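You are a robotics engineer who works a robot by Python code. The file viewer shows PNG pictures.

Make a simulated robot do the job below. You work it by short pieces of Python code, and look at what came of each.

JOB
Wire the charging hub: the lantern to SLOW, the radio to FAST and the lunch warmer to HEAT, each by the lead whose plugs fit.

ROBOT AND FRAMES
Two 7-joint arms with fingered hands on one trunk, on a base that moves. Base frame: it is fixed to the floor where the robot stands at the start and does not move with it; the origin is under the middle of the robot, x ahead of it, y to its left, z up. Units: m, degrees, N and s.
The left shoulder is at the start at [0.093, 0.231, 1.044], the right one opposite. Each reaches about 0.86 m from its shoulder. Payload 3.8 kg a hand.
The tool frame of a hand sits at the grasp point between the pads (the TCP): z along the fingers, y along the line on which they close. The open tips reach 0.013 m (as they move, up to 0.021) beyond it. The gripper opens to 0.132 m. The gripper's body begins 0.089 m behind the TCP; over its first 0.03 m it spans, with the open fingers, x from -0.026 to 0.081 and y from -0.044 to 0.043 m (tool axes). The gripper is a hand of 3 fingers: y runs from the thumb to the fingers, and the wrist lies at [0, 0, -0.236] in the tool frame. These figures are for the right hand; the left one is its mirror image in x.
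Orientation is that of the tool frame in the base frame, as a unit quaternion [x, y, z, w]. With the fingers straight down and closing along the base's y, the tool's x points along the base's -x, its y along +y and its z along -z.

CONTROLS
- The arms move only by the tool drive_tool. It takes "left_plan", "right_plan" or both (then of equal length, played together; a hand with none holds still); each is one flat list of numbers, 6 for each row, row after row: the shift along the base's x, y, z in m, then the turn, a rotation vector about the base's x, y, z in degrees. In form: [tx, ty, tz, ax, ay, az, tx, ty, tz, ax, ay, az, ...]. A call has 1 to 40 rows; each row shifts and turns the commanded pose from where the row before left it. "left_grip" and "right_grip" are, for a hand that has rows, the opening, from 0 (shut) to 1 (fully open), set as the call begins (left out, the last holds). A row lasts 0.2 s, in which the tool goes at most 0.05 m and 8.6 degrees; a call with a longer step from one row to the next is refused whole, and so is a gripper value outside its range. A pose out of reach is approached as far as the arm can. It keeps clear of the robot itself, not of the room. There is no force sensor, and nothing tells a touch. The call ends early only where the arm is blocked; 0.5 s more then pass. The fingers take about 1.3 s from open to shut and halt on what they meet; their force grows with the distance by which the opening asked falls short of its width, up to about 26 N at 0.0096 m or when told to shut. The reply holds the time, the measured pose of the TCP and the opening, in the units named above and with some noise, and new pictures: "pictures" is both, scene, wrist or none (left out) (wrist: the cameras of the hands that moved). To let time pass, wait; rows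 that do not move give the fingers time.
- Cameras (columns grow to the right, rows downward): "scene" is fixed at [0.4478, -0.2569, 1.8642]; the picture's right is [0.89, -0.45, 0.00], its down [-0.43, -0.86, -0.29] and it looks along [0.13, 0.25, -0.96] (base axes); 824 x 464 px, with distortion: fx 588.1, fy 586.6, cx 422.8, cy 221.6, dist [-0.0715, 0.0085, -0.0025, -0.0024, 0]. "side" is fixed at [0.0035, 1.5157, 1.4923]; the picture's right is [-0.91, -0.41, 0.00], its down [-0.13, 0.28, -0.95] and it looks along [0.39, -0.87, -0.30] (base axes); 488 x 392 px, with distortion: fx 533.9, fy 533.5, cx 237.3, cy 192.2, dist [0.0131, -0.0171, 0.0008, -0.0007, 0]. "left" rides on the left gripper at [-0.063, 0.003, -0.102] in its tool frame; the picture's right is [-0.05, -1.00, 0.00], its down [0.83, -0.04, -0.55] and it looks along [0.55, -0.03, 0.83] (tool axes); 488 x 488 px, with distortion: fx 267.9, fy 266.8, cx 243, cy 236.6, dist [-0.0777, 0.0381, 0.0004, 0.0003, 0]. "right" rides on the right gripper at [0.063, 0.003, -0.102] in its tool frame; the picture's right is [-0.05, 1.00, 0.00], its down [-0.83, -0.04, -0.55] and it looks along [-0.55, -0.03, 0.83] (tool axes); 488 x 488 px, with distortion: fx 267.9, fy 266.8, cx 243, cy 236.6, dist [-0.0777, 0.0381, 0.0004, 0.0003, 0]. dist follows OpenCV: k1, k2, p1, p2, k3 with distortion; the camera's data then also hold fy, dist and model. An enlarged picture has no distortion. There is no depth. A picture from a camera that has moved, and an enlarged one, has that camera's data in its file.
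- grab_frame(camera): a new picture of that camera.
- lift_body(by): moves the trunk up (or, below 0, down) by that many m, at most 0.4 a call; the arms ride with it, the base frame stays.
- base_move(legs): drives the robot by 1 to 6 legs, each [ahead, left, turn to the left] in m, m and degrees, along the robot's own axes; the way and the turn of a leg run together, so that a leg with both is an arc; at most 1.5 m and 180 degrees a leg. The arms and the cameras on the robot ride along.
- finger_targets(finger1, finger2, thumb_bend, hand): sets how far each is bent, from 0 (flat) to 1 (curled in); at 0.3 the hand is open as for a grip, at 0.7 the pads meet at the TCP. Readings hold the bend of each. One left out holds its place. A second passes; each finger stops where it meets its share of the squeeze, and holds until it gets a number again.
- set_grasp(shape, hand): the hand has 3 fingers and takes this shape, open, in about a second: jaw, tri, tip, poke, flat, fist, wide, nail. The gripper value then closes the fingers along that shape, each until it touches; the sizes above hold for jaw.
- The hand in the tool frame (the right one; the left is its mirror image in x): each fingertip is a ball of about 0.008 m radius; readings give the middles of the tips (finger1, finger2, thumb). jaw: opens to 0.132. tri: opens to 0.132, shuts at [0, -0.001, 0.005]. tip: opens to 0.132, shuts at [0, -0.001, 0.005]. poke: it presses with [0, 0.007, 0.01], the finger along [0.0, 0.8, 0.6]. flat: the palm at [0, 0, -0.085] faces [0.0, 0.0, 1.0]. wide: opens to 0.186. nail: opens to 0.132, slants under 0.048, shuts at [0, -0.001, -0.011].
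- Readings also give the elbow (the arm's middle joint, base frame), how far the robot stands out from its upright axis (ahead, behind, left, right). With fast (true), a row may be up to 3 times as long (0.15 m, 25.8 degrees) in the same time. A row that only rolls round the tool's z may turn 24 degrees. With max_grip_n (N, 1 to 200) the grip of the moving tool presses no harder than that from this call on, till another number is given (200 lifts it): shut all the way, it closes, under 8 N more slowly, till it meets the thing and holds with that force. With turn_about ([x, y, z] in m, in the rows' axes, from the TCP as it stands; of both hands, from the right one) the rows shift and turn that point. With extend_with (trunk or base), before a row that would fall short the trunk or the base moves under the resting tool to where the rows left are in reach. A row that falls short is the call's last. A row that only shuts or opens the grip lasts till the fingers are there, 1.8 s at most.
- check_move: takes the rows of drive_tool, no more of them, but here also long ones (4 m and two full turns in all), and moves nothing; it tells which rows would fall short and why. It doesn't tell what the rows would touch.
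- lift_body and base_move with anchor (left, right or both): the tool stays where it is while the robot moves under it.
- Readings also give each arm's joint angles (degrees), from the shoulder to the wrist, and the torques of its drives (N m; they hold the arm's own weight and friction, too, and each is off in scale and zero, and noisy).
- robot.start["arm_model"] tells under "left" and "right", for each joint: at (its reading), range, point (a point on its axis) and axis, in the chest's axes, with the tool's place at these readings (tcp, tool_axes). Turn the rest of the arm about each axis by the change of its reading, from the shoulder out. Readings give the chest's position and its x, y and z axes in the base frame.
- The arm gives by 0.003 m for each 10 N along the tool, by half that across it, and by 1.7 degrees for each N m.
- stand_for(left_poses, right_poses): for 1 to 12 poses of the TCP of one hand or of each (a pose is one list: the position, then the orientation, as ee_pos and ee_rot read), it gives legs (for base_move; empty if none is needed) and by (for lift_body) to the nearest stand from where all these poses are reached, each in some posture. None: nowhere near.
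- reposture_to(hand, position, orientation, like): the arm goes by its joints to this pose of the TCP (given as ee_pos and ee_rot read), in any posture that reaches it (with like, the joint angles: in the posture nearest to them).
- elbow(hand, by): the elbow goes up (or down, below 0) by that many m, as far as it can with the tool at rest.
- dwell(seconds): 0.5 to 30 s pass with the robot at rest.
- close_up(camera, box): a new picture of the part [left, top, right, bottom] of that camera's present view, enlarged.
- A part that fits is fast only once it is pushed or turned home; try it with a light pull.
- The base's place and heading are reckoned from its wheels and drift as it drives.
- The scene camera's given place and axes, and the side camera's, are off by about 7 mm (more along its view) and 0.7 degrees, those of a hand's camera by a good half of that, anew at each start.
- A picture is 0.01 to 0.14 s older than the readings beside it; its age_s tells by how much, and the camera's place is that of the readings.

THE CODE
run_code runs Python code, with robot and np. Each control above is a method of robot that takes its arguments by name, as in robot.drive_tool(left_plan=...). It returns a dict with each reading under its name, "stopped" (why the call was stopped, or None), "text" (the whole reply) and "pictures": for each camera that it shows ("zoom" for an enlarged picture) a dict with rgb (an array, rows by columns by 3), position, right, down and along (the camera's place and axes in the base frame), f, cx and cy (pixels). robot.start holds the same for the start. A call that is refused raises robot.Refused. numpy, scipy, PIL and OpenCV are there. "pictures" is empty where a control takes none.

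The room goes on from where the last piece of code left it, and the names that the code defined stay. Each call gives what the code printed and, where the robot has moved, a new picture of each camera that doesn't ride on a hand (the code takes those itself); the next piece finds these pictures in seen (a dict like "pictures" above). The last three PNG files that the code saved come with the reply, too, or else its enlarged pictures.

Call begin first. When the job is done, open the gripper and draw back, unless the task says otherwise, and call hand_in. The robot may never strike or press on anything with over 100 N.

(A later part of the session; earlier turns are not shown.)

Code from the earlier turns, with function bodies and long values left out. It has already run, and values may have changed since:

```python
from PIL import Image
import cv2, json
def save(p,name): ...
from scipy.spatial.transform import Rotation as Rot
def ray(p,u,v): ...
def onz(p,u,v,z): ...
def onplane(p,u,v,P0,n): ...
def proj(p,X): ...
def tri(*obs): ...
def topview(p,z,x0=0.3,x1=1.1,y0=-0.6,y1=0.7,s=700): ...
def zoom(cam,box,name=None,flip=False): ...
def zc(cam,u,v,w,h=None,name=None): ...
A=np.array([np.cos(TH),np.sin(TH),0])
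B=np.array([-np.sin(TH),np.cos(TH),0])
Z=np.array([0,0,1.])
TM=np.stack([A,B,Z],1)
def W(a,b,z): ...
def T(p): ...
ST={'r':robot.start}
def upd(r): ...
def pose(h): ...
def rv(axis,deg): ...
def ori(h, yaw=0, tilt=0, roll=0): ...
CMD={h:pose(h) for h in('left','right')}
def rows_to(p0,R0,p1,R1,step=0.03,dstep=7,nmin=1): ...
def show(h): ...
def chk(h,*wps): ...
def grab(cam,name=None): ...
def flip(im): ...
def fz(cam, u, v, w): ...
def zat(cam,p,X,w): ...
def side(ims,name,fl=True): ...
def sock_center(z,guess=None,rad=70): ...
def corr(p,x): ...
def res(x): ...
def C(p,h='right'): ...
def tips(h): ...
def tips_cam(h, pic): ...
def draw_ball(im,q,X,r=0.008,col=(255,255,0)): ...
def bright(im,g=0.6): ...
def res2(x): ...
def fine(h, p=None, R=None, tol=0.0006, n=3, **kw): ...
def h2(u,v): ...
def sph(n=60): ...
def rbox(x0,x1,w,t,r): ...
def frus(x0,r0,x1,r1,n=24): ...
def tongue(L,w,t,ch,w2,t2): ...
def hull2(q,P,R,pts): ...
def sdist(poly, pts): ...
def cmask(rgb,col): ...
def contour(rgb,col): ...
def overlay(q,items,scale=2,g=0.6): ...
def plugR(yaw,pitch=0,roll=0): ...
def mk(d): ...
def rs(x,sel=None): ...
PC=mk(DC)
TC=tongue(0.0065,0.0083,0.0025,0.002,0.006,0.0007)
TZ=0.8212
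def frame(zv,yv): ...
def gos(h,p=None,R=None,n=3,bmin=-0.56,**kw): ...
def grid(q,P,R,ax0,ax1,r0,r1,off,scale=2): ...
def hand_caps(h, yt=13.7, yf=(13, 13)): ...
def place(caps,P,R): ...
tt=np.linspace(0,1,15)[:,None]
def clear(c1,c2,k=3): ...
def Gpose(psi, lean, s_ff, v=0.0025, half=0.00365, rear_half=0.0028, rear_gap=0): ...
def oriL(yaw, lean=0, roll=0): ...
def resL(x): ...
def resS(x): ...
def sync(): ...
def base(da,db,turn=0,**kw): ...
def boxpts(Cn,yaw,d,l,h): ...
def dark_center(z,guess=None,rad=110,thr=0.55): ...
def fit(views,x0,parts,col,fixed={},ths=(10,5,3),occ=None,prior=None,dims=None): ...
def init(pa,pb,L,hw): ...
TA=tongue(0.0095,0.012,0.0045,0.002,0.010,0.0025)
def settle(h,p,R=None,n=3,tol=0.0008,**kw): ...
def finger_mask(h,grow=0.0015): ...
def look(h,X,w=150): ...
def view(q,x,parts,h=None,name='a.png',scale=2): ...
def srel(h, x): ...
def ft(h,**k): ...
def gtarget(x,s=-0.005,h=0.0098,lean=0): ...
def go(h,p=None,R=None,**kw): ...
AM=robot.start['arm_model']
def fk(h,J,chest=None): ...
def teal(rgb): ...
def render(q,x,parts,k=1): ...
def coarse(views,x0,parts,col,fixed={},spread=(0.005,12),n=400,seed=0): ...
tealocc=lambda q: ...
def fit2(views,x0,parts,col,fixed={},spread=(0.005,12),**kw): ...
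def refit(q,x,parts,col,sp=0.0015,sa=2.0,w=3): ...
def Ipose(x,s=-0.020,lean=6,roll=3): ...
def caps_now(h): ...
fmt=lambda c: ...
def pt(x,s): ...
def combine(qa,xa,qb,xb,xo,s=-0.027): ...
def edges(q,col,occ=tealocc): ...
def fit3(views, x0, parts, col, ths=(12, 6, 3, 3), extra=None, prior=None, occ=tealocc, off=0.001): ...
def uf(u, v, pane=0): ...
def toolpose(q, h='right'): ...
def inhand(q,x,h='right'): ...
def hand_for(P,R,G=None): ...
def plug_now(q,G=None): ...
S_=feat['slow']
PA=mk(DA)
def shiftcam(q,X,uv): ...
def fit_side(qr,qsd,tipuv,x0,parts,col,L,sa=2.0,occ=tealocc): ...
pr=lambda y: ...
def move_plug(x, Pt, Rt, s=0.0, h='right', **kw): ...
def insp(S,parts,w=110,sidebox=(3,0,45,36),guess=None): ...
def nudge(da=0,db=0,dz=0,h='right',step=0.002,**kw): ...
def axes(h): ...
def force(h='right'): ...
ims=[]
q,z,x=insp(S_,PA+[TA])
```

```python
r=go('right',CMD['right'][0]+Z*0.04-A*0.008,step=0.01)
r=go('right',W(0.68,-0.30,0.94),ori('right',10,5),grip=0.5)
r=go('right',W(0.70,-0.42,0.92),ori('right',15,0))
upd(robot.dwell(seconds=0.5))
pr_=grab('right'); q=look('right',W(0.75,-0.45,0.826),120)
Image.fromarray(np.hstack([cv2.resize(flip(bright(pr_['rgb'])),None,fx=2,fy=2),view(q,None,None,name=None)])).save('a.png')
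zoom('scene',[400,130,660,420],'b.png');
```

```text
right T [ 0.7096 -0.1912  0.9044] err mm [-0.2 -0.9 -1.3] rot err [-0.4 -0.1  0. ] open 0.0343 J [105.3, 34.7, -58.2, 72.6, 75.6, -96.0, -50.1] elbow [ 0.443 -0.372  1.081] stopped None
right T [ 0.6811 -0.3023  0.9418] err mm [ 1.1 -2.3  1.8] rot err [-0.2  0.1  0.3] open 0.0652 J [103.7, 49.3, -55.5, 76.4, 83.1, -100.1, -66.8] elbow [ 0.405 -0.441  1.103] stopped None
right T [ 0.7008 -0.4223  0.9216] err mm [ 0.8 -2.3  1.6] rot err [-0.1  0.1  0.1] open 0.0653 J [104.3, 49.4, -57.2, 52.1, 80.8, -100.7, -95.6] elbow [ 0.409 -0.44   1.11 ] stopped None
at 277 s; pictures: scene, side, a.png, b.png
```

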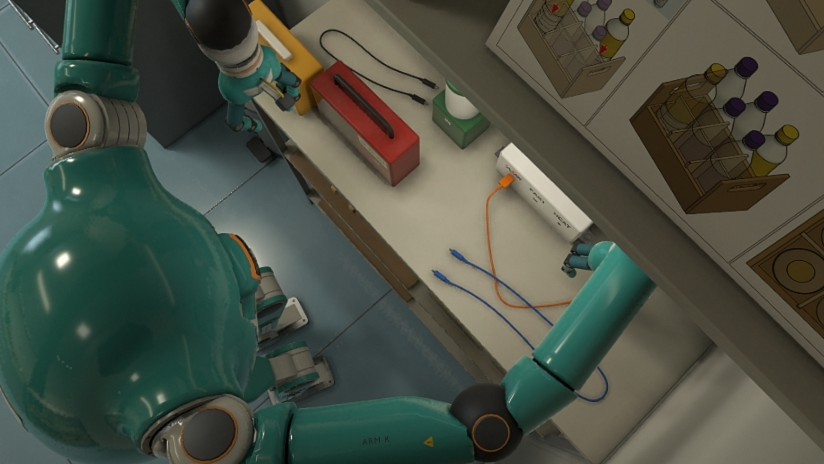

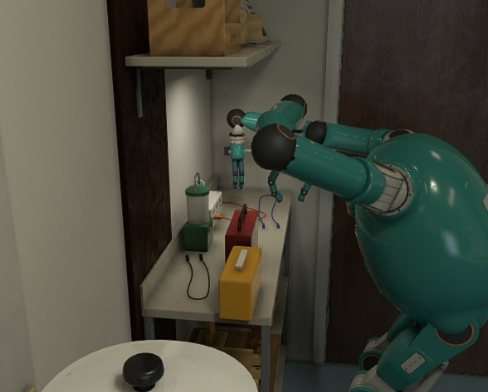

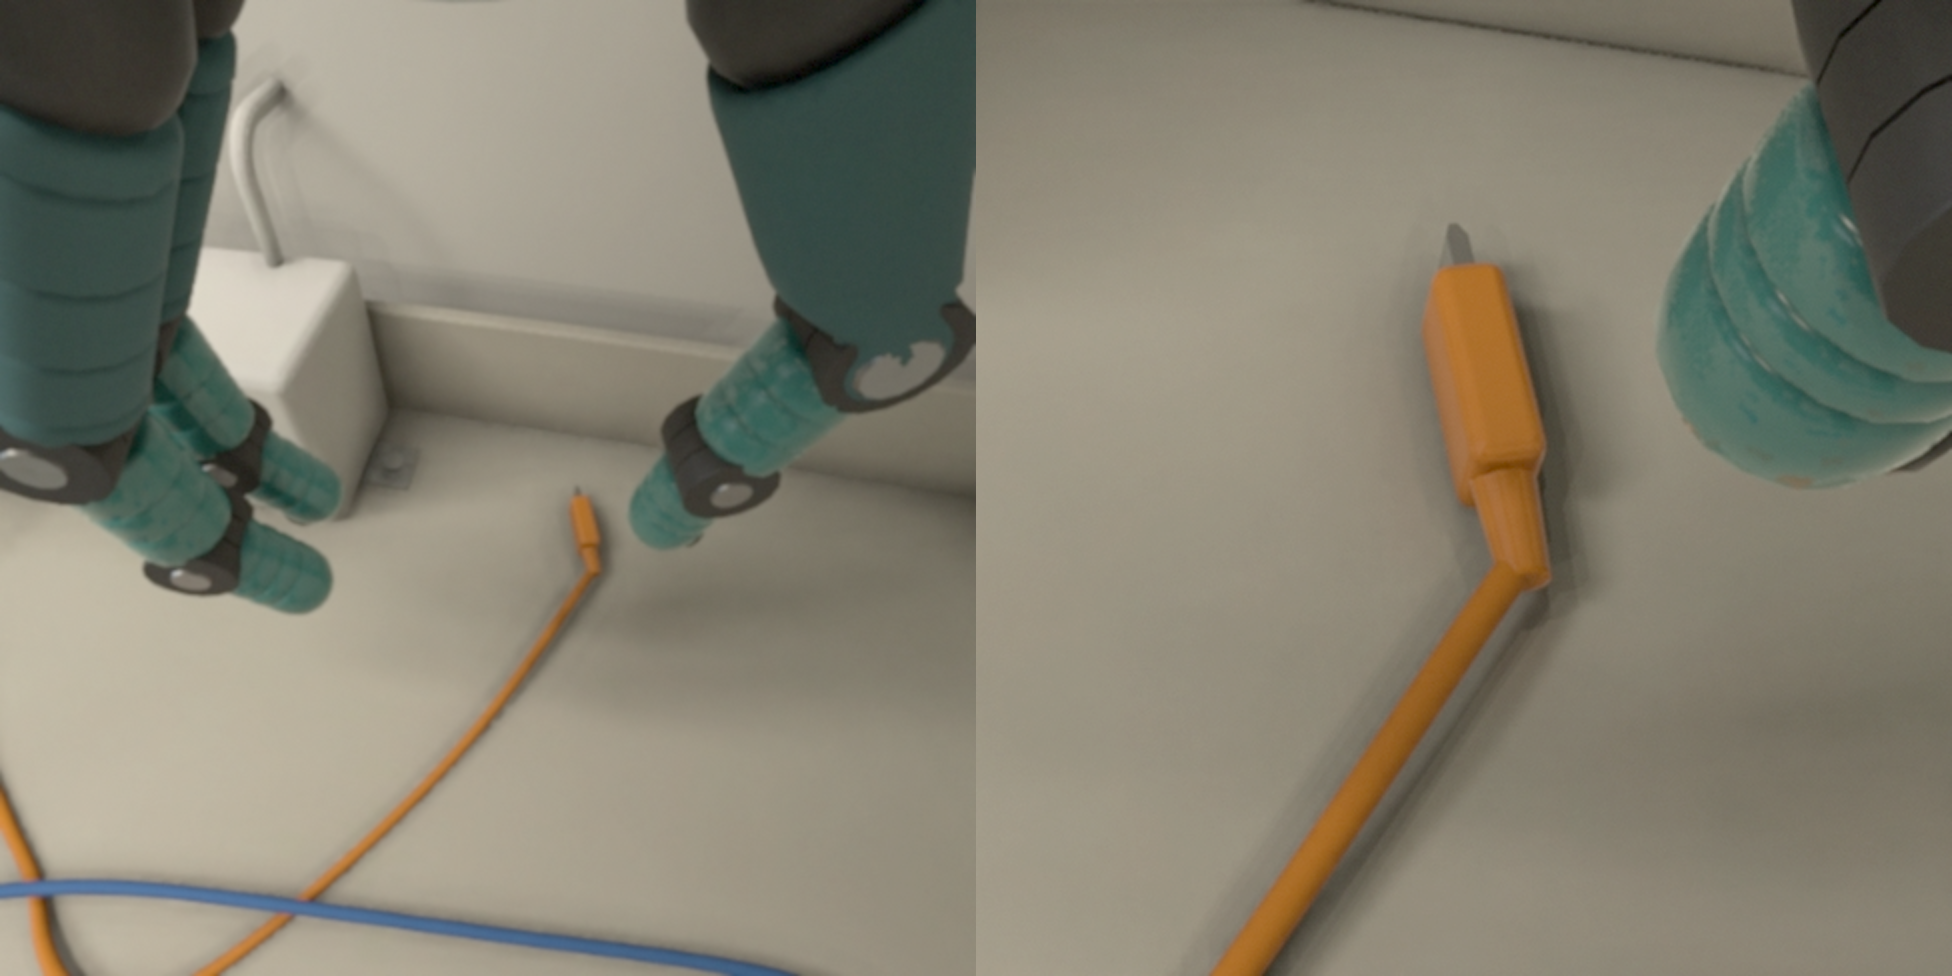

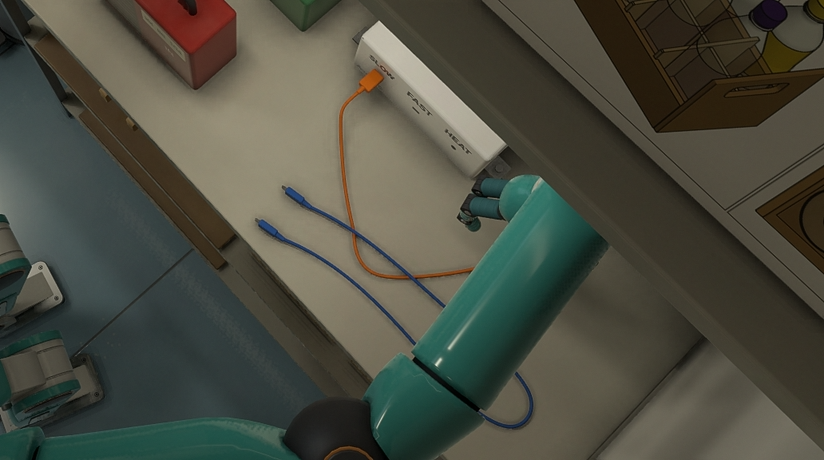

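```python
oC=fit2([q],[0.765,-0.447,TZ+0.0065,28,0,90],PC,'orange',fixed={2:TZ+0.0065,4:0,5:90},spread=(0.008,8))
r=go('left',W(0.50,0.10,1.04),oriL(180,0),grip=0.05,dstep=8)
r=go('left',W(0.56,0.12,1.04),oriL(270,0),dstep=8)
chk('left',(W(0.74,0.13,1.02),oriL(270,15)),(W(0.75,0.10,0.93),oriL(270,15)),(W(0.76,0.035,0.87),oriL(270,15)),(W(0.76,-0.02,0.87),oriL(270,15)))
r=go('left',W(0.70,0.14,1.02),oriL(270,15),grip=0.5)
upd(robot.dwell(seconds=0.5)); pl=C(grab('left'),'left')
Image.fromarray(flip(overlay(pl,[boxpts(W(0.7655,-0.036,TZ),0,0.085,0.085,0.075)]))).save('a.png')
```

```text
fit [ 0.7722 -0.4477  0.8277 17.3928  0.     90.    ] n [351] rms 0.59
left T [0.5014 0.099  1.0419] err mm [ 1.4 -1.   1.9] rot err [-0.1 -0.1  0.2] open 0.006 J [139.5, 86.0, -81.5, 132.5, -56.0, 91.4, 1.7] elbow [0.483 0.398 1.25 ] stopped None
left T [0.5621 0.1193 1.0414] err mm [ 2.1 -0.7  1.4] rot err [0.1 0.2 0.1] open 0.006 J [143.2, 87.9, -92.4, 122.9, -59.8, 92.1, 78.5] elbow [0.475 0.406 1.255] stopped None
every row is in reach
left fingertips at the last pose, as now bent (base frame): [[0.727, 0.184, 0.864], [0.733, 0.162, 0.87], [0.752, 0.179, 0.868]]
left T [0.7006 0.1363 1.0212] err mm [ 0.6 -3.7  1.2] rot err [-0.   0.1  0.1] open 0.0652 J [130.4, 87.9, -93.4, 96.9, -60.1, 81.5, 50.2] elbow [0.492 0.41  1.221] stopped None
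at 284 s; pictures: scene, side, a.png
```

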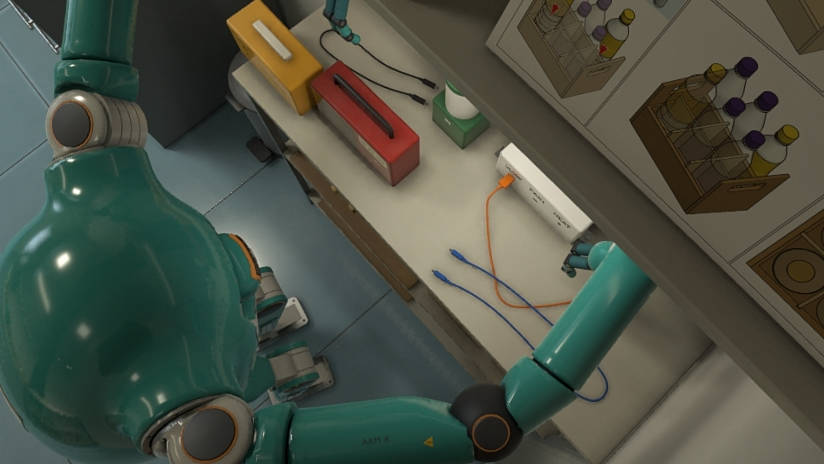

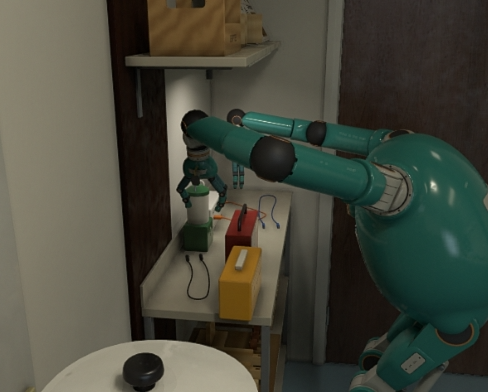

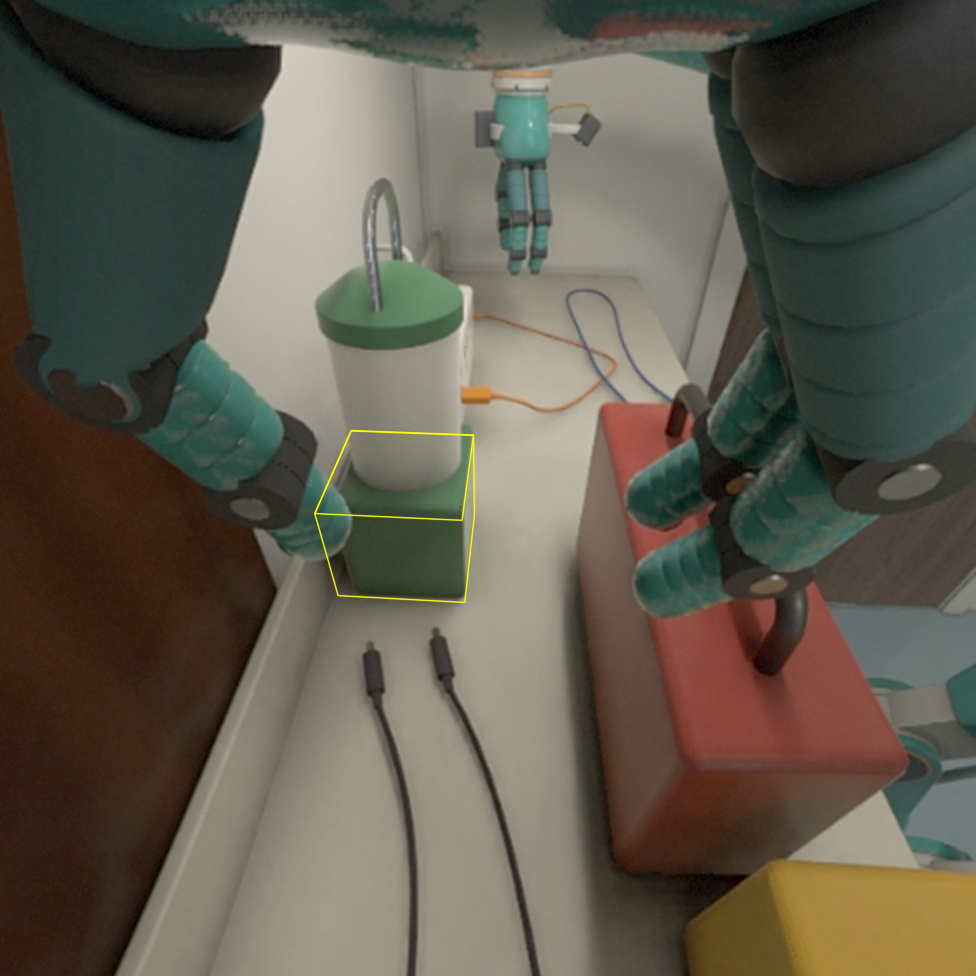

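```python
def ufl(u,v): return uf(u,v)
for n,(u,v) in dict(lb=(353,595),lf=(464,599),splash=(331,605),splash2=(225,935),radio_lb=(612,868),blk_back=(372,650),blk_front=(438,637)).items(): print(n,T(onz(pl,*uf(u,v),TZ if 'blk' not in n else TZ+0.006)))
Pb=onz(pl,*uf(464,599),TZ)
for n,(u,v) in dict(top=(462,516),captop=(390,345)).items(): print(n,T(onplane(pl,*uf(u,v),Pb,B)))
print('cap',[T(onplane(pl,*uf(u,v),W(0,-0.036,0),B)) for u,v in [(317,305),(464,308),(385,180)]])
Pr=onz(pl,*uf(612,868),TZ); rt=onplane(pl,*uf(690,765),Pr,B); print('radio top',T(rt),T(onz(pl,*uf(905,765),rt[2])),T(onz(pl,*uf(601,405),rt[2])),T(onz(pl,*uf(675,435),rt[2])))
print('splash top',T(onplane(pl,*uf(305,570),onz(pl,*uf(331,605),TZ),A)))
pR,RR=pose('right'); zq=C(zat('left',pl,pR-RR[:,2]*0.09,110),'left')
Image.fromarray(flip(grid(zq,pR,RR,0,2,range(-60,111,10),range(-180,21,10),[0,0,0]))).save('a.png')
```

```text
lb [0.7977 0.0057 0.8212]
lf [0.7234 0.0041 0.8212]
splash [0.8102 0.0149 0.8212]
splash2 [0.8086 0.1902 0.8212]
radio_lb [0.6421 0.1558 0.8212]
blk_back [0.7743 0.0507 0.8272]
blk_front [0.7361 0.0389 0.8272]
top [0.723  0.0041 0.8969]
captop [0.7529 0.0041 0.9997]
cap [array([ 0.7982, -0.036 ,  1.0016]), array([ 0.7234, -0.036 ,  1.0018]), array([ 0.7569, -0.036 ,  1.0587])]
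radio top [0.6382 0.1558 0.9386] [0.5707 0.1531 0.9386] [ 0.6445 -0.0534  0.9386] [ 0.6064 -0.0248  0.9386]
splash top [0.8102 0.0319 0.8754]
at 284 s; pictures: a.png
```

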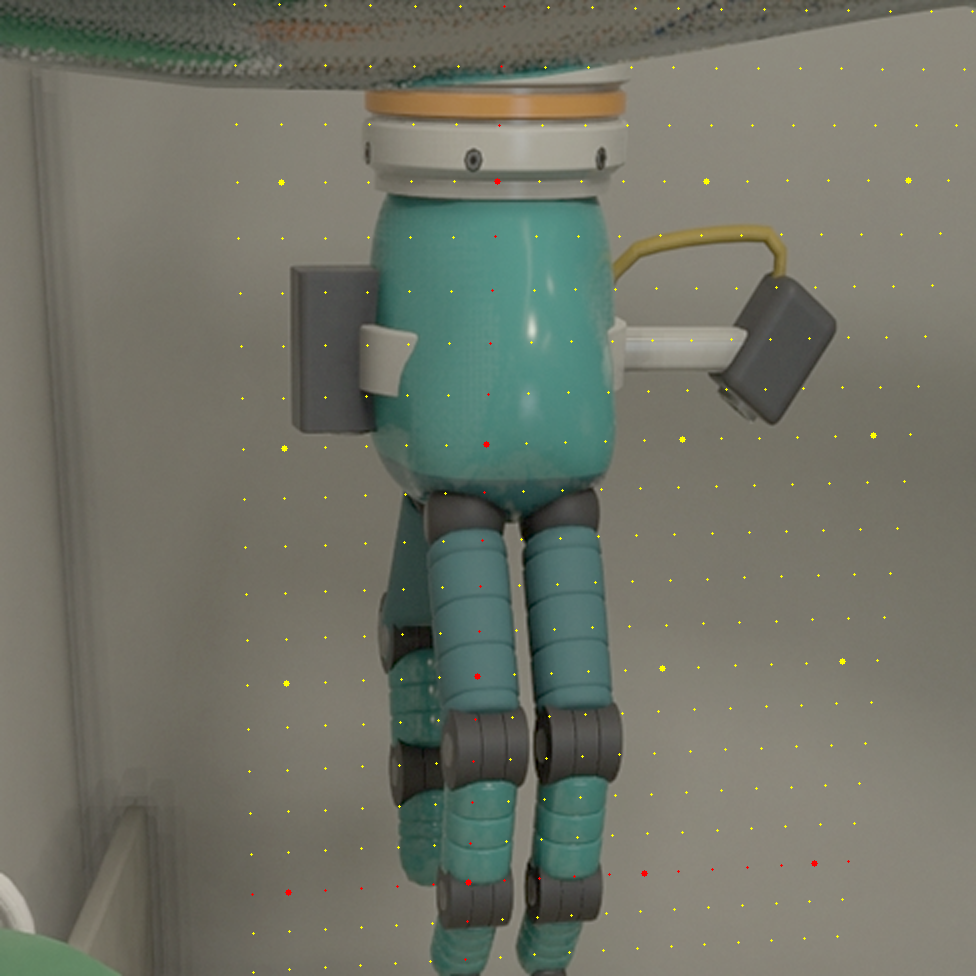

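```python
Rl=rv(B,-15)@oriL(270,15); print(TM.T@Rl)
fb=np.array([0.012,0.008,0.005])
def lpush(a,b,z): return W(a,b,z)-Rl@fb
r=go('left',W(0.74,0.09,0.96),Rl,grip=0.0,max_grip_n=10,step=0.02)
r=go('left',lpush(0.7605,0.035,0.88),step=0.015)
r=go('left',lpush(0.7605,0.022,0.854),step=0.008)
print([T(t) for t in tips('left')])
ims=[grab('left')]
r=go('left',lpush(0.7615,0.0,0.854),step=0.003); ims.append(grab('left')); print(force('left'))
r=go('left',lpush(0.7645,-0.019,0.854),step=0.003); ims.append(grab('left')); print(force('left'))
side([{'rgb':bright(i['rgb'])} for i in ims],'a.png')
zoom('scene',[410,60,530,190],'b.png');
```

```text
[[-0.067  -0.9659  0.25  ]
 [-0.9659  0.     -0.2588]
 [ 0.25   -0.2588 -0.933 ]]
left T [0.7412 0.0886 0.9634] err mm [ 1.2 -1.4  3.4] rot err [ 0.4 -0.1  0.1] open 0.0229 J [128.1, 83.5, -98.5, 105.1, -78.0, 61.8, 60.1] elbow [0.507 0.39  1.218] stopped None
left T [0.7697 0.0469 0.8841] err mm [ 1.9 -1.   0.4] rot err [0.3 0.  0.2] open 0.0001 J [119.3, 72.5, -100.4, 97.6, -83.6, 52.7, 63.2] elbow [0.55  0.344 1.188] stopped None
left T [0.7668 0.0367 0.8568] err mm [-1.   1.8 -0.9] rot err [0.3 0.1 0.1] open 0.0001 J [116.9, 69.8, -101.0, 97.0, -86.5, 50.0, 65.8] elbow [0.558 0.334 1.176] stopped None
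[array([0.7637, 0.0472, 0.8487]), array([0.764 , 0.0236, 0.8541]), array([0.7715, 0.0363, 0.8543])]
left T [0.7696 0.0166 0.8585] err mm [0.8 3.7 0.8] rot err [0.5 0.1 0.4] open 0.0001 J [117.2, 66.5, -100.4, 94.9, -86.6, 51.2, 67.4] elbow [0.564 0.319 1.175] stopped None
[-0.3 -6.2]
left T [ 0.7732 -0.0017  0.8589] err mm [1.4 4.4 1.2] rot err [0.5 0.1 0.3] open 0.0001 J [117.0, 63.1, -100.6, 92.2, -86.3, 50.8, 68.0] elbow [0.572 0.301 1.175] stopped None
[-1.1 -6. ]
at 293 s; pictures: scene, side, a.png, b.png
```

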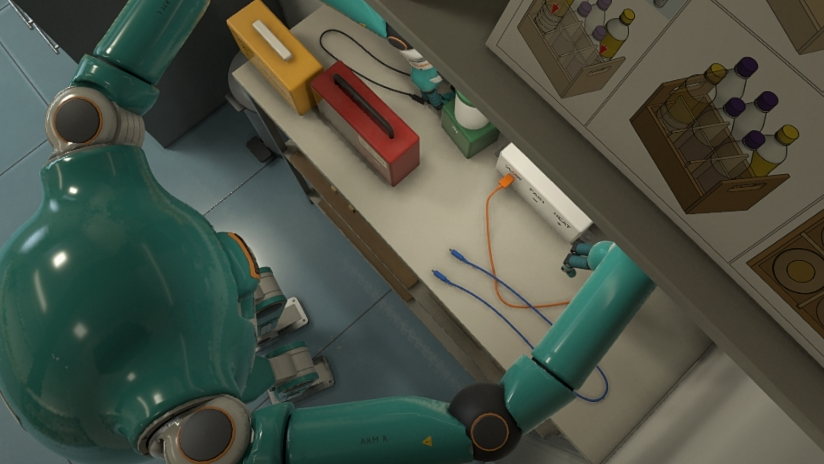

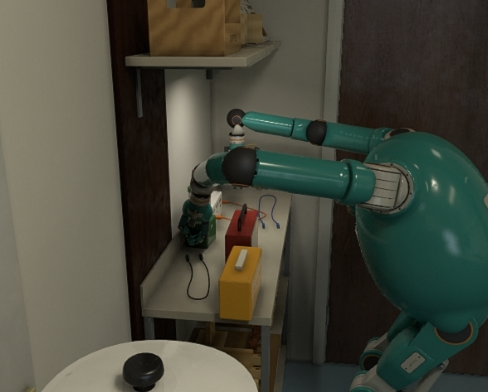

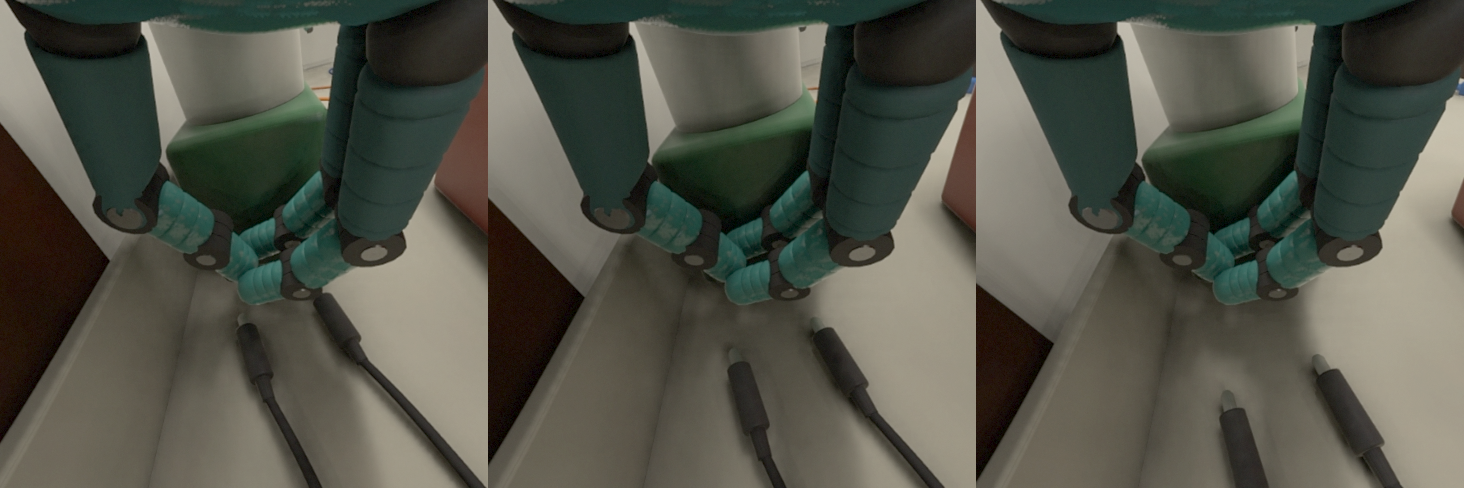

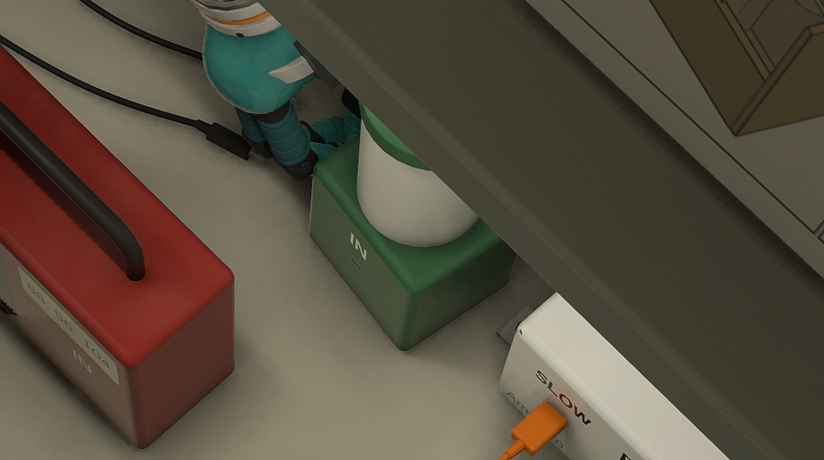

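```python
r=go('left',lpush(0.76,0.02,0.875),step=0.01,quiet=True)
r=go('left',W(0.74,0.09,0.96),step=0.02,quiet=True)
r=go('left',W(0.68,0.13,1.03),oriL(270,5),quiet=True)
r=go('left',W(0.54,0.12,1.04),oriL(190,0),dstep=8,quiet=True)
r=go('left',W(0.49,0.12,1.04),oriL(95,0),dstep=8)
r=go('right',W(0.66,-0.25,0.95),ori('right',10,10),grip=0.5,quiet=True)
r=go('right',W(0.665,-0.10,0.91),ori('right',12,15))
upd(robot.dwell(seconds=0.5)); p=C(grab('right')); Image.fromarray(flip(overlay(p,[]))).save('a.png'); pLan=p
zoom('scene',[410,60,530,190],'b.png');
```

```text
left T [0.4892 0.1212 1.0391] err mm [-0.8  1.2 -0.9] rot err [-0.  -0.3  0.1] open 0.0001 J [132.2, 90.1, -71.5, 135.9, -55.1, 94.7, -82.4] elbow [0.475 0.418 1.233] stopped None
right T [ 0.6659 -0.1059  0.9114] err mm [ 0.9 -5.9  1.4] rot err [0.3 0.3 0. ] open 0.0631 J [103.4, 32.3, -57.7, 89.9, 71.7, -94.0, -41.2] elbow [ 0.446 -0.361  1.073] stopped None
at 307 s; pictures: scene, side, a.png, b.png
```

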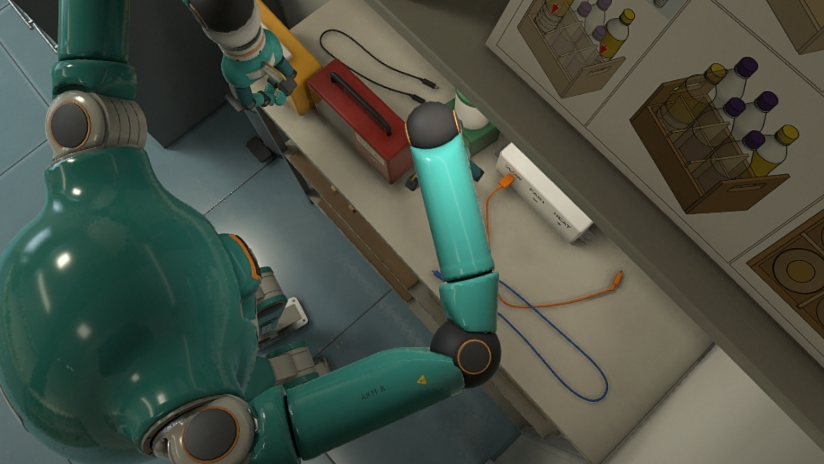

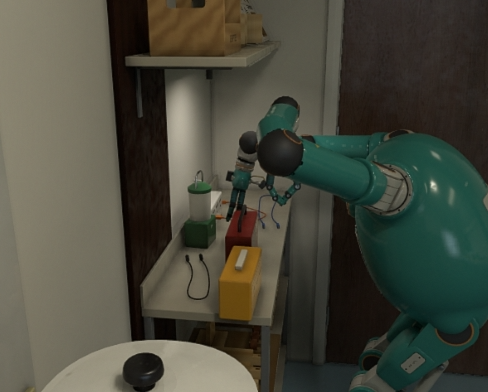

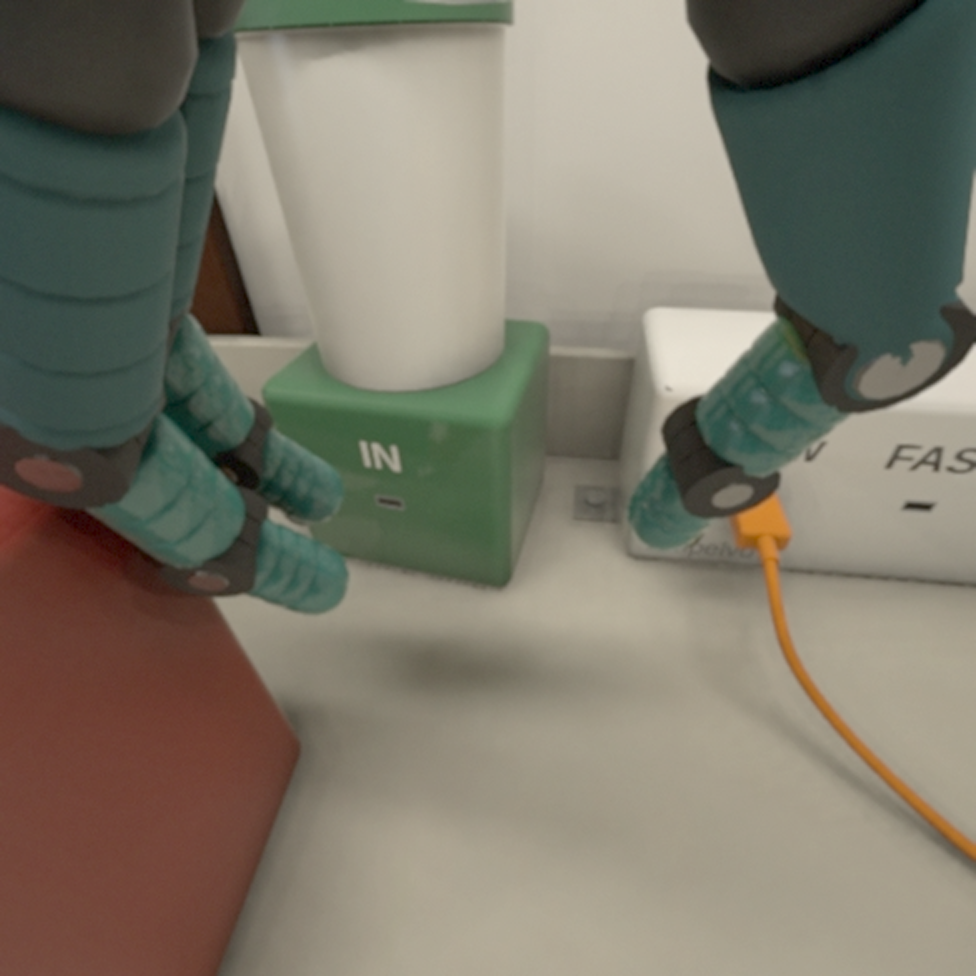

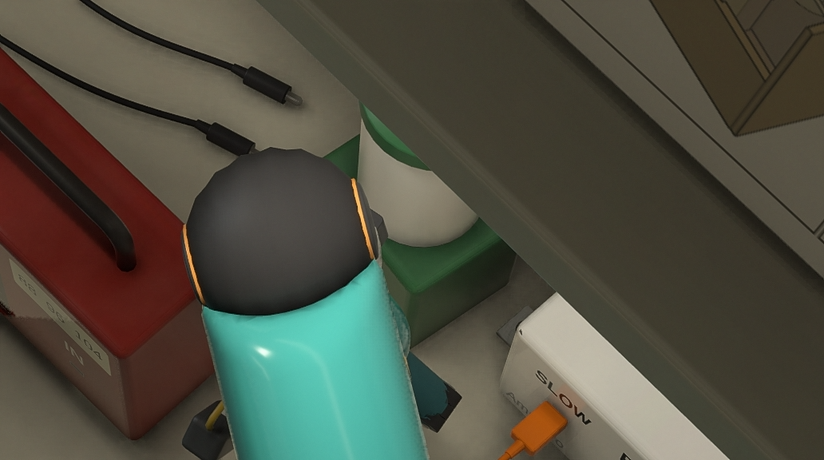

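```python
r=go('right',W(0.665,-0.135,0.915),grip=0.2,step=0.01)
OB={'radio':((0.608,0.055),0,(0.034,0.105),(TZ,0.939)),'rhandle':((0.606,0.055),0,(0.007,0.085),(0.939,0.985)),
    'lant':((0.76,-0.064),-6,(0.0375,0.0425),(TZ,0.897)),'lglass':((0.76,-0.064),'cyl',0.034,(0.897,0.995)),'lcap':((0.76,-0.064),'cyl',0.038,(0.992,1.02)),'lhandle':((0.76,-0.064),0,(0.005,0.03),(1.0,1.062)),
    'hub':((0.775,-0.25),0,(0.033,0.10),(TZ,0.90)),'warm':((0.574,0.274),0,(0.039,0.10),(TZ,0.935)),
    'splash':((0.82,-0.15),0,(0.01,0.51),(TZ,0.876)),'wall':((0.925,-0.15),0,(0.1,0.8),(0,2)),'table':((0.66,-0.145),0,(0.16,0.50),(0.78,TZ)),
    'shelf':((0.70,-0.15),0,(0.14,0.52),(1.38,1.42)),'door':((0.3,-0.745),0,(0.7,0.1),(0,2))}
def sdf(P,o):
    (a,b),yaw,hs,(z0,z1)=o; Q=P@TM-np.array([a,b,(z0+z1)/2]); dz=np.abs(Q[:,2])-(z1-z0)/2
    if yaw=='cyl': d=np.stack([np.hypot(Q[:,0],Q[:,1])-hs,dz],1)
    else:
        Q=Q@rv([0,0,1],yaw); d=np.stack([np.abs(Q[:,0])-hs[0],np.abs(Q[:,1])-hs[1],dz],1)
    return np.linalg.norm(np.maximum(d,0),axis=1)+np.minimum(d.max(1),0)
_hc=hand_caps
def hand_caps(h,yt=13.7,yf=(13,13)):
    sg=1 if h=='right' else -1; o=[c for c in _hc(h,yt,yf) if c[0] not in('cam','back','palm')]
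    o+=[('palm',np.array([0,-17,-112.]),np.array([0,17,-112.]),27),('cam',np.array([66*sg,3,-110.]),np.array([73*sg,3,-121.]),14),('back',np.array([-38*sg,0,-111.]),np.array([-38*sg,0,-129.]),10),('flange',np.array([0,0,-150.]),np.array([0,0,-200.]),33),('wrist',np.array([0,0,-235.]),np.array([0,0,-237.]),48)]
    return o
def gap(h,P,R,grip=None,skip=()):
    if grip is None: t=ST['r'][h+'_fingertips']; cs=hand_caps(h,-t[2][1]*1000,(t[0][1]*1000,t[1][1]*1000))
    else: y=8+66*grip; cs=hand_caps(h,y+1,(y,y))
    cs=place(cs,P,R); pts=np.vstack([a+(b-a)*tt[::2] for n,a,b,r_ in cs]); rad=np.repeat([c[3] for c in cs],8); nm=np.repeat([c[0] for c in cs],8)
    o=[]
    for k,ob in OB.items():
        if k in skip: continue
        d=sdf(pts,ob)-rad; i=d.argmin(); o.append((round(float(d[i])*1000,1),k,str(nm[i])))
    return sorted(o)
def pathgap(h,p,R,grip=None,skip=()):
    p0,R0=CMD[h]; w=Rot.from_matrix(R@R0.T).as_rotvec(); n=int(max(2,np.linalg.norm(p-p0)/0.01,np.linalg.norm(w)/0.08)); o=[]
    for s_ in np.linspace(0,1,n+1)[1:]:
        for g in ([None] if grip is None else [None,grip]): o.append(gap(h,p0+(p-p0)*s_,Rot.from_rotvec(w*s_).as_matrix()@R0,g,skip)[0])
    return min(o)
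def sgo(h,p=None,R=None,margin=4,skip=(),**kw):
    p=CMD[h][0] if p is None else np.array(p); R=CMD[h][1] if R is None else R
    g=pathgap(h,p,R,kw.get('grip'),skip)
    if g[0]<margin: raise RuntimeError('too near %s at %s'%(g,T(p)))
    r=go(h,p,R,**kw)
    if r['stopped']: raise RuntimeError('stopped '+str(r['stopped']))
    if T(r['right_elbow'])[1]<-0.58: raise RuntimeError('elbow near door')
    return r
print(gap('right',W(0.665,-0.10,0.91),ori('right',12,15),0.5)[:2])
upd(robot.dwell(seconds=0.5))
print('lantern',T(onz(pLan,*uf(506,589),TZ)),T(onz(pLan,*uf(350,557),TZ)),'hub',T(onz(pLan,*uf(630,558),TZ)),T(onz(pLan,*uf(970,583),TZ)))
zoom('scene',[290,40,530,220],'b.png');
```

```text
right T [ 0.6648 -0.1366  0.9159] err mm [-0.2 -1.6  0.9] rot err [-0.2 -0.1  0. ] open 0.0281 J [102.2, 36.6, -56.6, 92.3, 72.5, -94.4, -43.4] elbow [ 0.438 -0.385  1.074] stopped None
[(-9.9, 'radio', 'f11'), (13.0, 'rhandle', 'f12')]
lantern [ 0.7178 -0.1037  0.8212] [ 0.7261 -0.0343  0.8212] hub [ 0.7413 -0.1536  0.8212] [ 0.7445 -0.2907  0.8212]
at 309 s; pictures: scene, side, b.png
```

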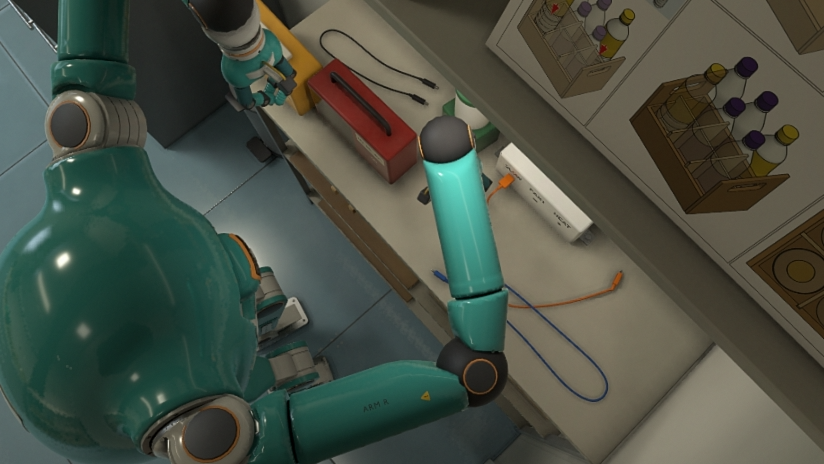

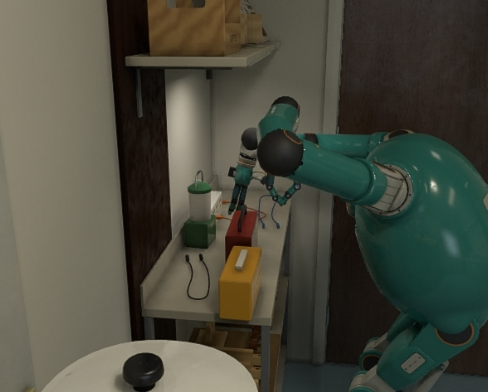

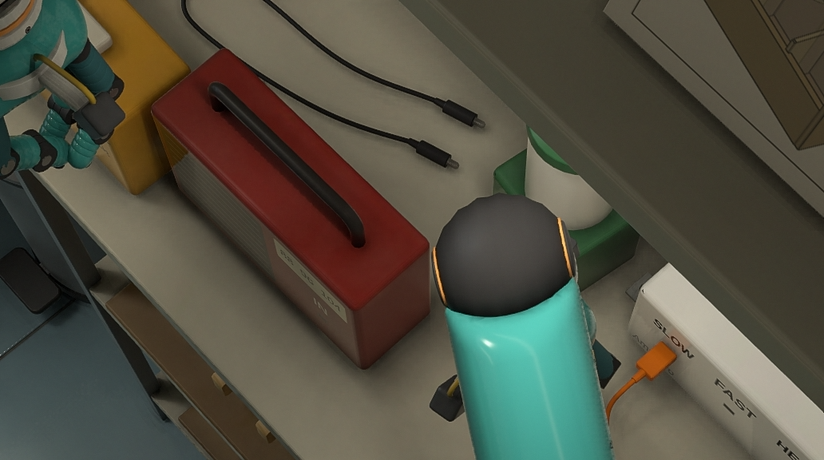

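```python
OB['radio']=((0.604,0.060),0,(0.036,0.106),(TZ,0.939)); OB['rhandle']=((0.602,0.060),0,(0.008,0.085),(0.939,0.985))
Rr=ori('right',8,15); fbr=np.array([-0.012,0.008,0.005])
rp=lambda a,b,z: W(a,b,z)-Rr@fbr
print(gap('right',rp(0.705,-0.068,0.85),Rr,0)[:4],gap('right',rp(0.729,-0.068,0.85),Rr,0,skip=('lant',))[:4])
r=sgo('right',W(0.69,-0.12,0.875),Rr,grip=0.0,max_grip_n=10,step=0.01)
r=sgo('right',rp(0.705,-0.068,0.85),step=0.008)
for a in (0.716,0.722,0.727,0.730,0.733,0.735):
    r=go('right',rp(a,-0.068,0.85),step=0.003,quiet=True); F=force(); print(a,F,T(tips('right')[1]))
    if F[0]>11: break
r=go('right',rp(0.712,-0.068,0.85),step=0.005,quiet=True)
r=sgo('right',W(0.695,-0.125,0.885),step=0.01,margin=0)
r=go('right',grip=0.2,quiet=True); upd(robot.dwell(seconds=0.5))
pLan=C(grab('right')); Image.fromarray(flip(overlay(pLan,[]))).save('a.png')
```

```text
[(4.7, 'radio', 'f12'), (8.6, 'lant', 'f20'), (14.4, 'table', 'f10'), (16.1, 'lglass', 'back')] [(-7.0, 'lglass', 'back'), (-3.2, 'lcap', 'back'), (14.4, 'table', 'f10'), (27.0, 'lhandle', 'back')]
right T [ 0.6885 -0.1196  0.8765] err mm [-1.5  0.4  1.5] rot err [-0.4  0.3 -0.1] open 0.0 J [101.1, 31.0, -59.5, 84.2, 68.0, -91.0, -41.9] elbow [ 0.448 -0.359  1.055] stopped None
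right T [ 0.6925 -0.0786  0.8524] err mm [-0.9 -0.9  0.7] rot err [-0.3  0.4 -0.1] open 0.0 J [101.3, 24.3, -61.5, 79.0, 65.4, -89.0, -40.3] elbow [ 0.454 -0.321  1.043] stopped None
0.716 [ 6.8 -0.6] [ 0.7145 -0.0731  0.8491]
0.722 [ 7.2 -0.9] [ 0.7196 -0.0711  0.8497]
0.727 [ 7.2 -0.4] [ 0.7239 -0.0724  0.8499]
0.73 [12.8  0.2] [ 0.7241 -0.0739  0.8493]
right T [ 0.6951 -0.1261  0.8867] err mm [ 0.1 -1.1  1.7] rot err [-0.3 -0.2  0. ] open 0.0 J [103.0, 31.8, -59.6, 83.4, 69.4, -91.1, -42.9] elbow [ 0.45  -0.358  1.059] stopped None
at 320 s; pictures: scene, side, a.png
```

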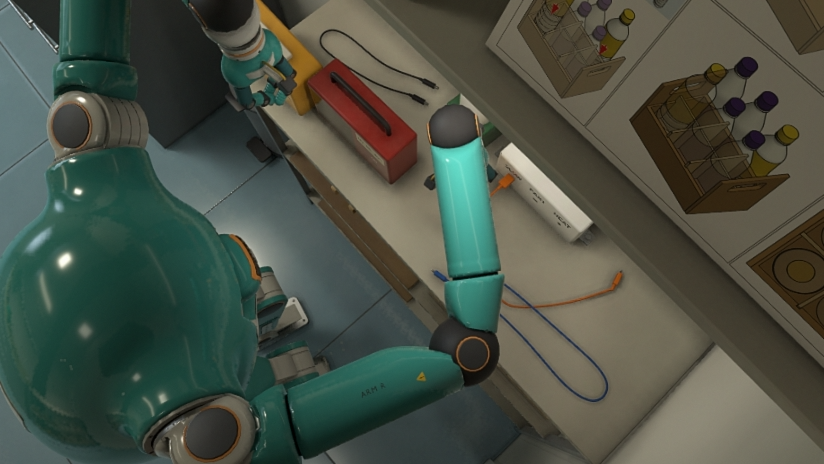

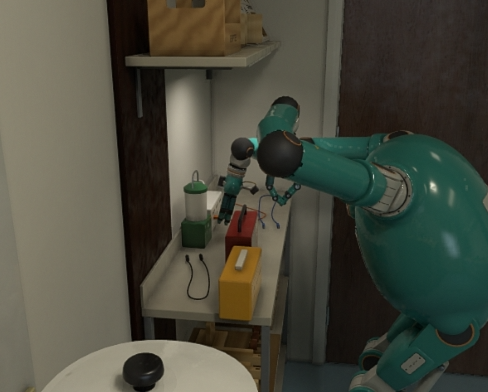

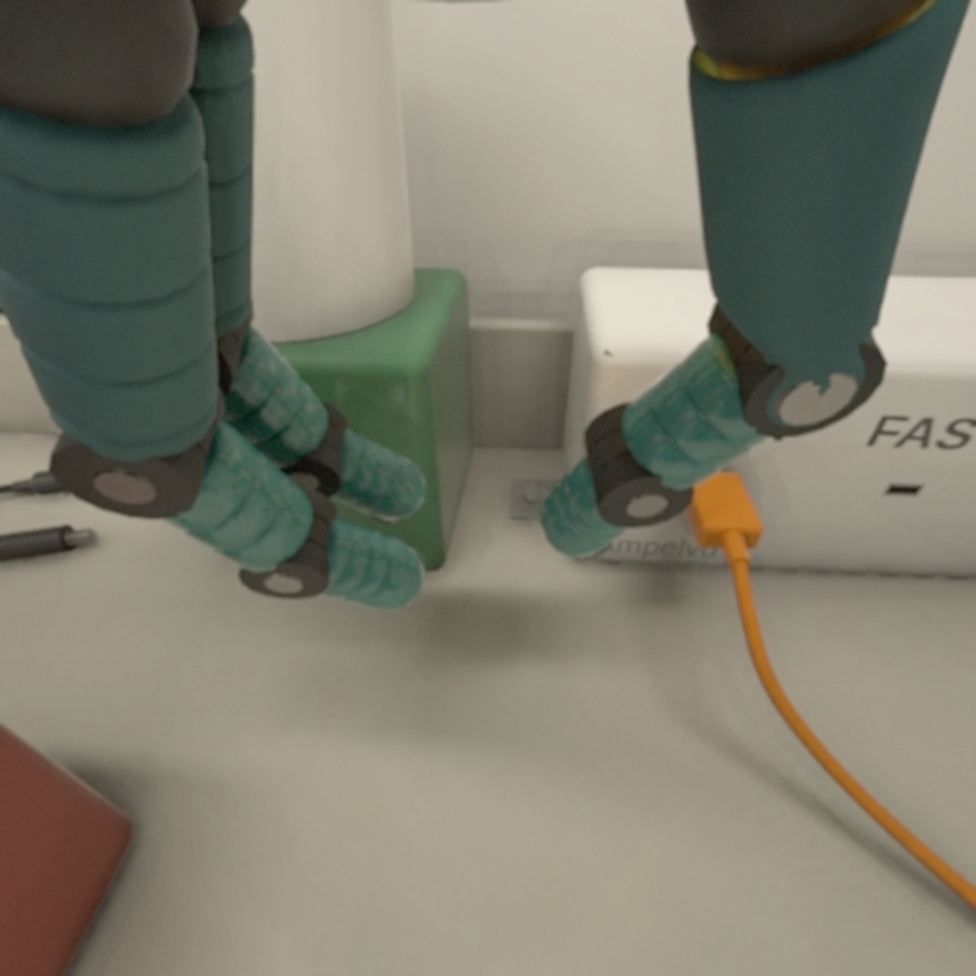

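```python
for k,v in (('lant',0),('lglass',1),('lcap',1),('lhandle',0)): o=list(OB[k]); o[0]=(0.77,-0.066); o[1]='cyl' if v else 0; OB[k]=tuple(o)
def pick_target(x,s=-0.016,h='right',hz=0.0142):
    R=ori(h,x[3],0); t=W(*x[:3])+plugR(x[3])[:,0]*s; t[2]=TZ+hz; return t,R
r=sgo('right',W(0.67,-0.16,0.94),ori('right',10,8),quiet=True)
r=sgo('right',W(0.68,-0.36,0.94),ori('right',15,0),quiet=True)
tgt,Rh=pick_target(oC)
r=sgo('right',tgt+Z*0.06,Rh,quiet=True); r=sgo('right',tgt+Z*0.014,step=0.012)
upd(robot.dwell(seconds=0.5))
q=look('right',pt(oC,-0.015)); x=fit2([q],oC,PC,'orange',fixed={2:TZ+0.0065,4:0,5:90},spread=(0.003,4)); 
def srelq(q,x,h='right'):
    p,R=toolpose(q,h); P,Rp=W(*x[:3]),plugR(*x[3:6]); return np.array([Rp.T@(p+R@np.array(t)-P) for t in ST['r'][h+'_fingertips']])*1000
print(srelq(q,x)); view(q,x,PC+[TC])
zq=C(zoom('scene',[410,60,530,190],'b.png'),'scene')
```

```text
SHORT
right T [ 0.7416 -0.4321  0.9047] err mm [-15.3  20.4   9.3] rot err [-0.3 -0.3 -0.6] open 0.0255 J [113.1, 31.3, -56.6, 10.4, 72.6, -94.7, -118.8] elbow [ 0.453 -0.343  1.126] stopped None
['right hand out of reach, approached as far as the arm can: row 4 (row 4: the arm is stretched; short by 0.003 m and 0.0 degrees)']
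Traceback (most recent call last):
  File "code76", line 8, in <module>
    r=sgo('right',tgt+Z*0.06,Rh,quiet=True); r=sgo('right',tgt+Z*0.014,step=0.012)
  File "code74", line 38, in sgo
    if r['stopped']: raise RuntimeError('stopped '+str(r['stopped']))
                     ^^^^^^^^^^^^^^^^^^^^^^^^^^^^^^^^^^^^^^^^^^^^^^^^
RuntimeError: stopped short
at 325 s; pictures: scene, side
```

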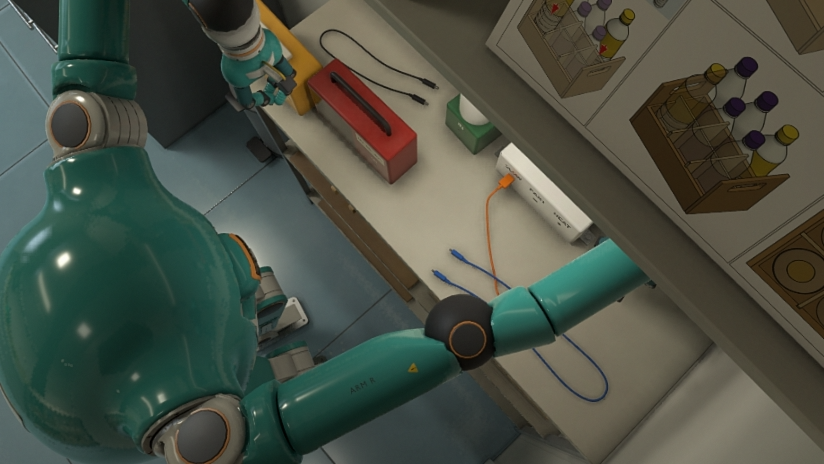

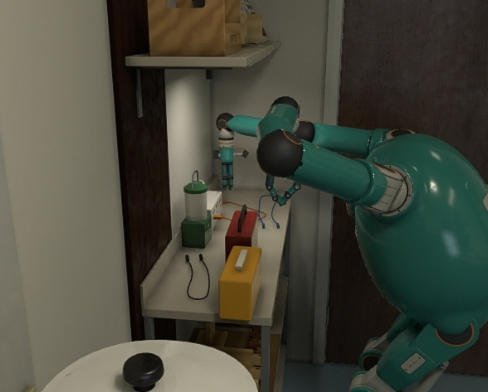

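```python
def srelq(q,x,h='right'):
    p,R=toolpose(q,h); P,Rp=W(*x[:3]),plugR(*x[3:6]); return np.array([Rp.T@(p+R@np.array(t)-P) for t in ST['r'][h+'_fingertips']])*1000
def pick_target(x,s=-0.016,h='right',hz=0.0098,lean=0,roll=0):
    R=ori(h,x[3],lean,roll); t=W(*x[:3])+plugR(x[3])[:,0]*s; t[2]=TZ+hz; return t-R[:,2]*0.0045,R
tgt,Rh=pick_target(oC,s=-0.014,lean=9,hz=0.0105)
c=chk('right',(tgt+Z*0.05,Rh),(tgt,Rh))
r=sgo('right',tgt+Z*0.05,Rh,dstep=3,step=0.008); r=sgo('right',tgt+Z*0.014,step=0.012)
upd(robot.dwell(seconds=0.5))
q=look('right',pt(oC,-0.015)); x=fit2([q],oC,PC,'orange',fixed={2:TZ+0.0065,4:0,5:90},spread=(0.003,4)); 
print(srelq(q,x)); view(q,x,PC+[TC])
zq=C(zoom('scene',[410,60,530,190],'b.png'),'scene')
```

```text
every row is in reach
right fingertips at the last pose, as now bent (base frame): [[0.827, -0.23, 0.83], [0.847, -0.217, 0.834], [0.86, -0.26, 0.833]]
right T [ 0.7538 -0.4526  0.8874] err mm [-4.4 -0.6  1.3] rot err [-0.3  0.1  0.3] open 0.0255 J [104.7, 42.3, -55.3, 31.0, 78.0, -87.8, -112.4] elbow [ 0.426 -0.408  1.095] stopped None
right T [ 0.7548 -0.4513  0.851 ] err mm [-3.4  0.7  0.9] rot err [-0.3  0.2  0.2] open 0.0255 J [101.7, 40.8, -54.9, 30.3, 77.2, -84.5, -112.9] elbow [ 0.425 -0.407  1.079] stopped None
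fit [ 0.77   -0.4476  0.8277 17.8055  0.     90.    ] n [436] rms 0.87
[[-25.4589  14.7245 -23.5065]
 [ -1.8716  18.5825 -23.3749]
 [-14.7014  18.0581  19.6001]]
at 328 s; pictures: scene, side, a.png, b.png
```

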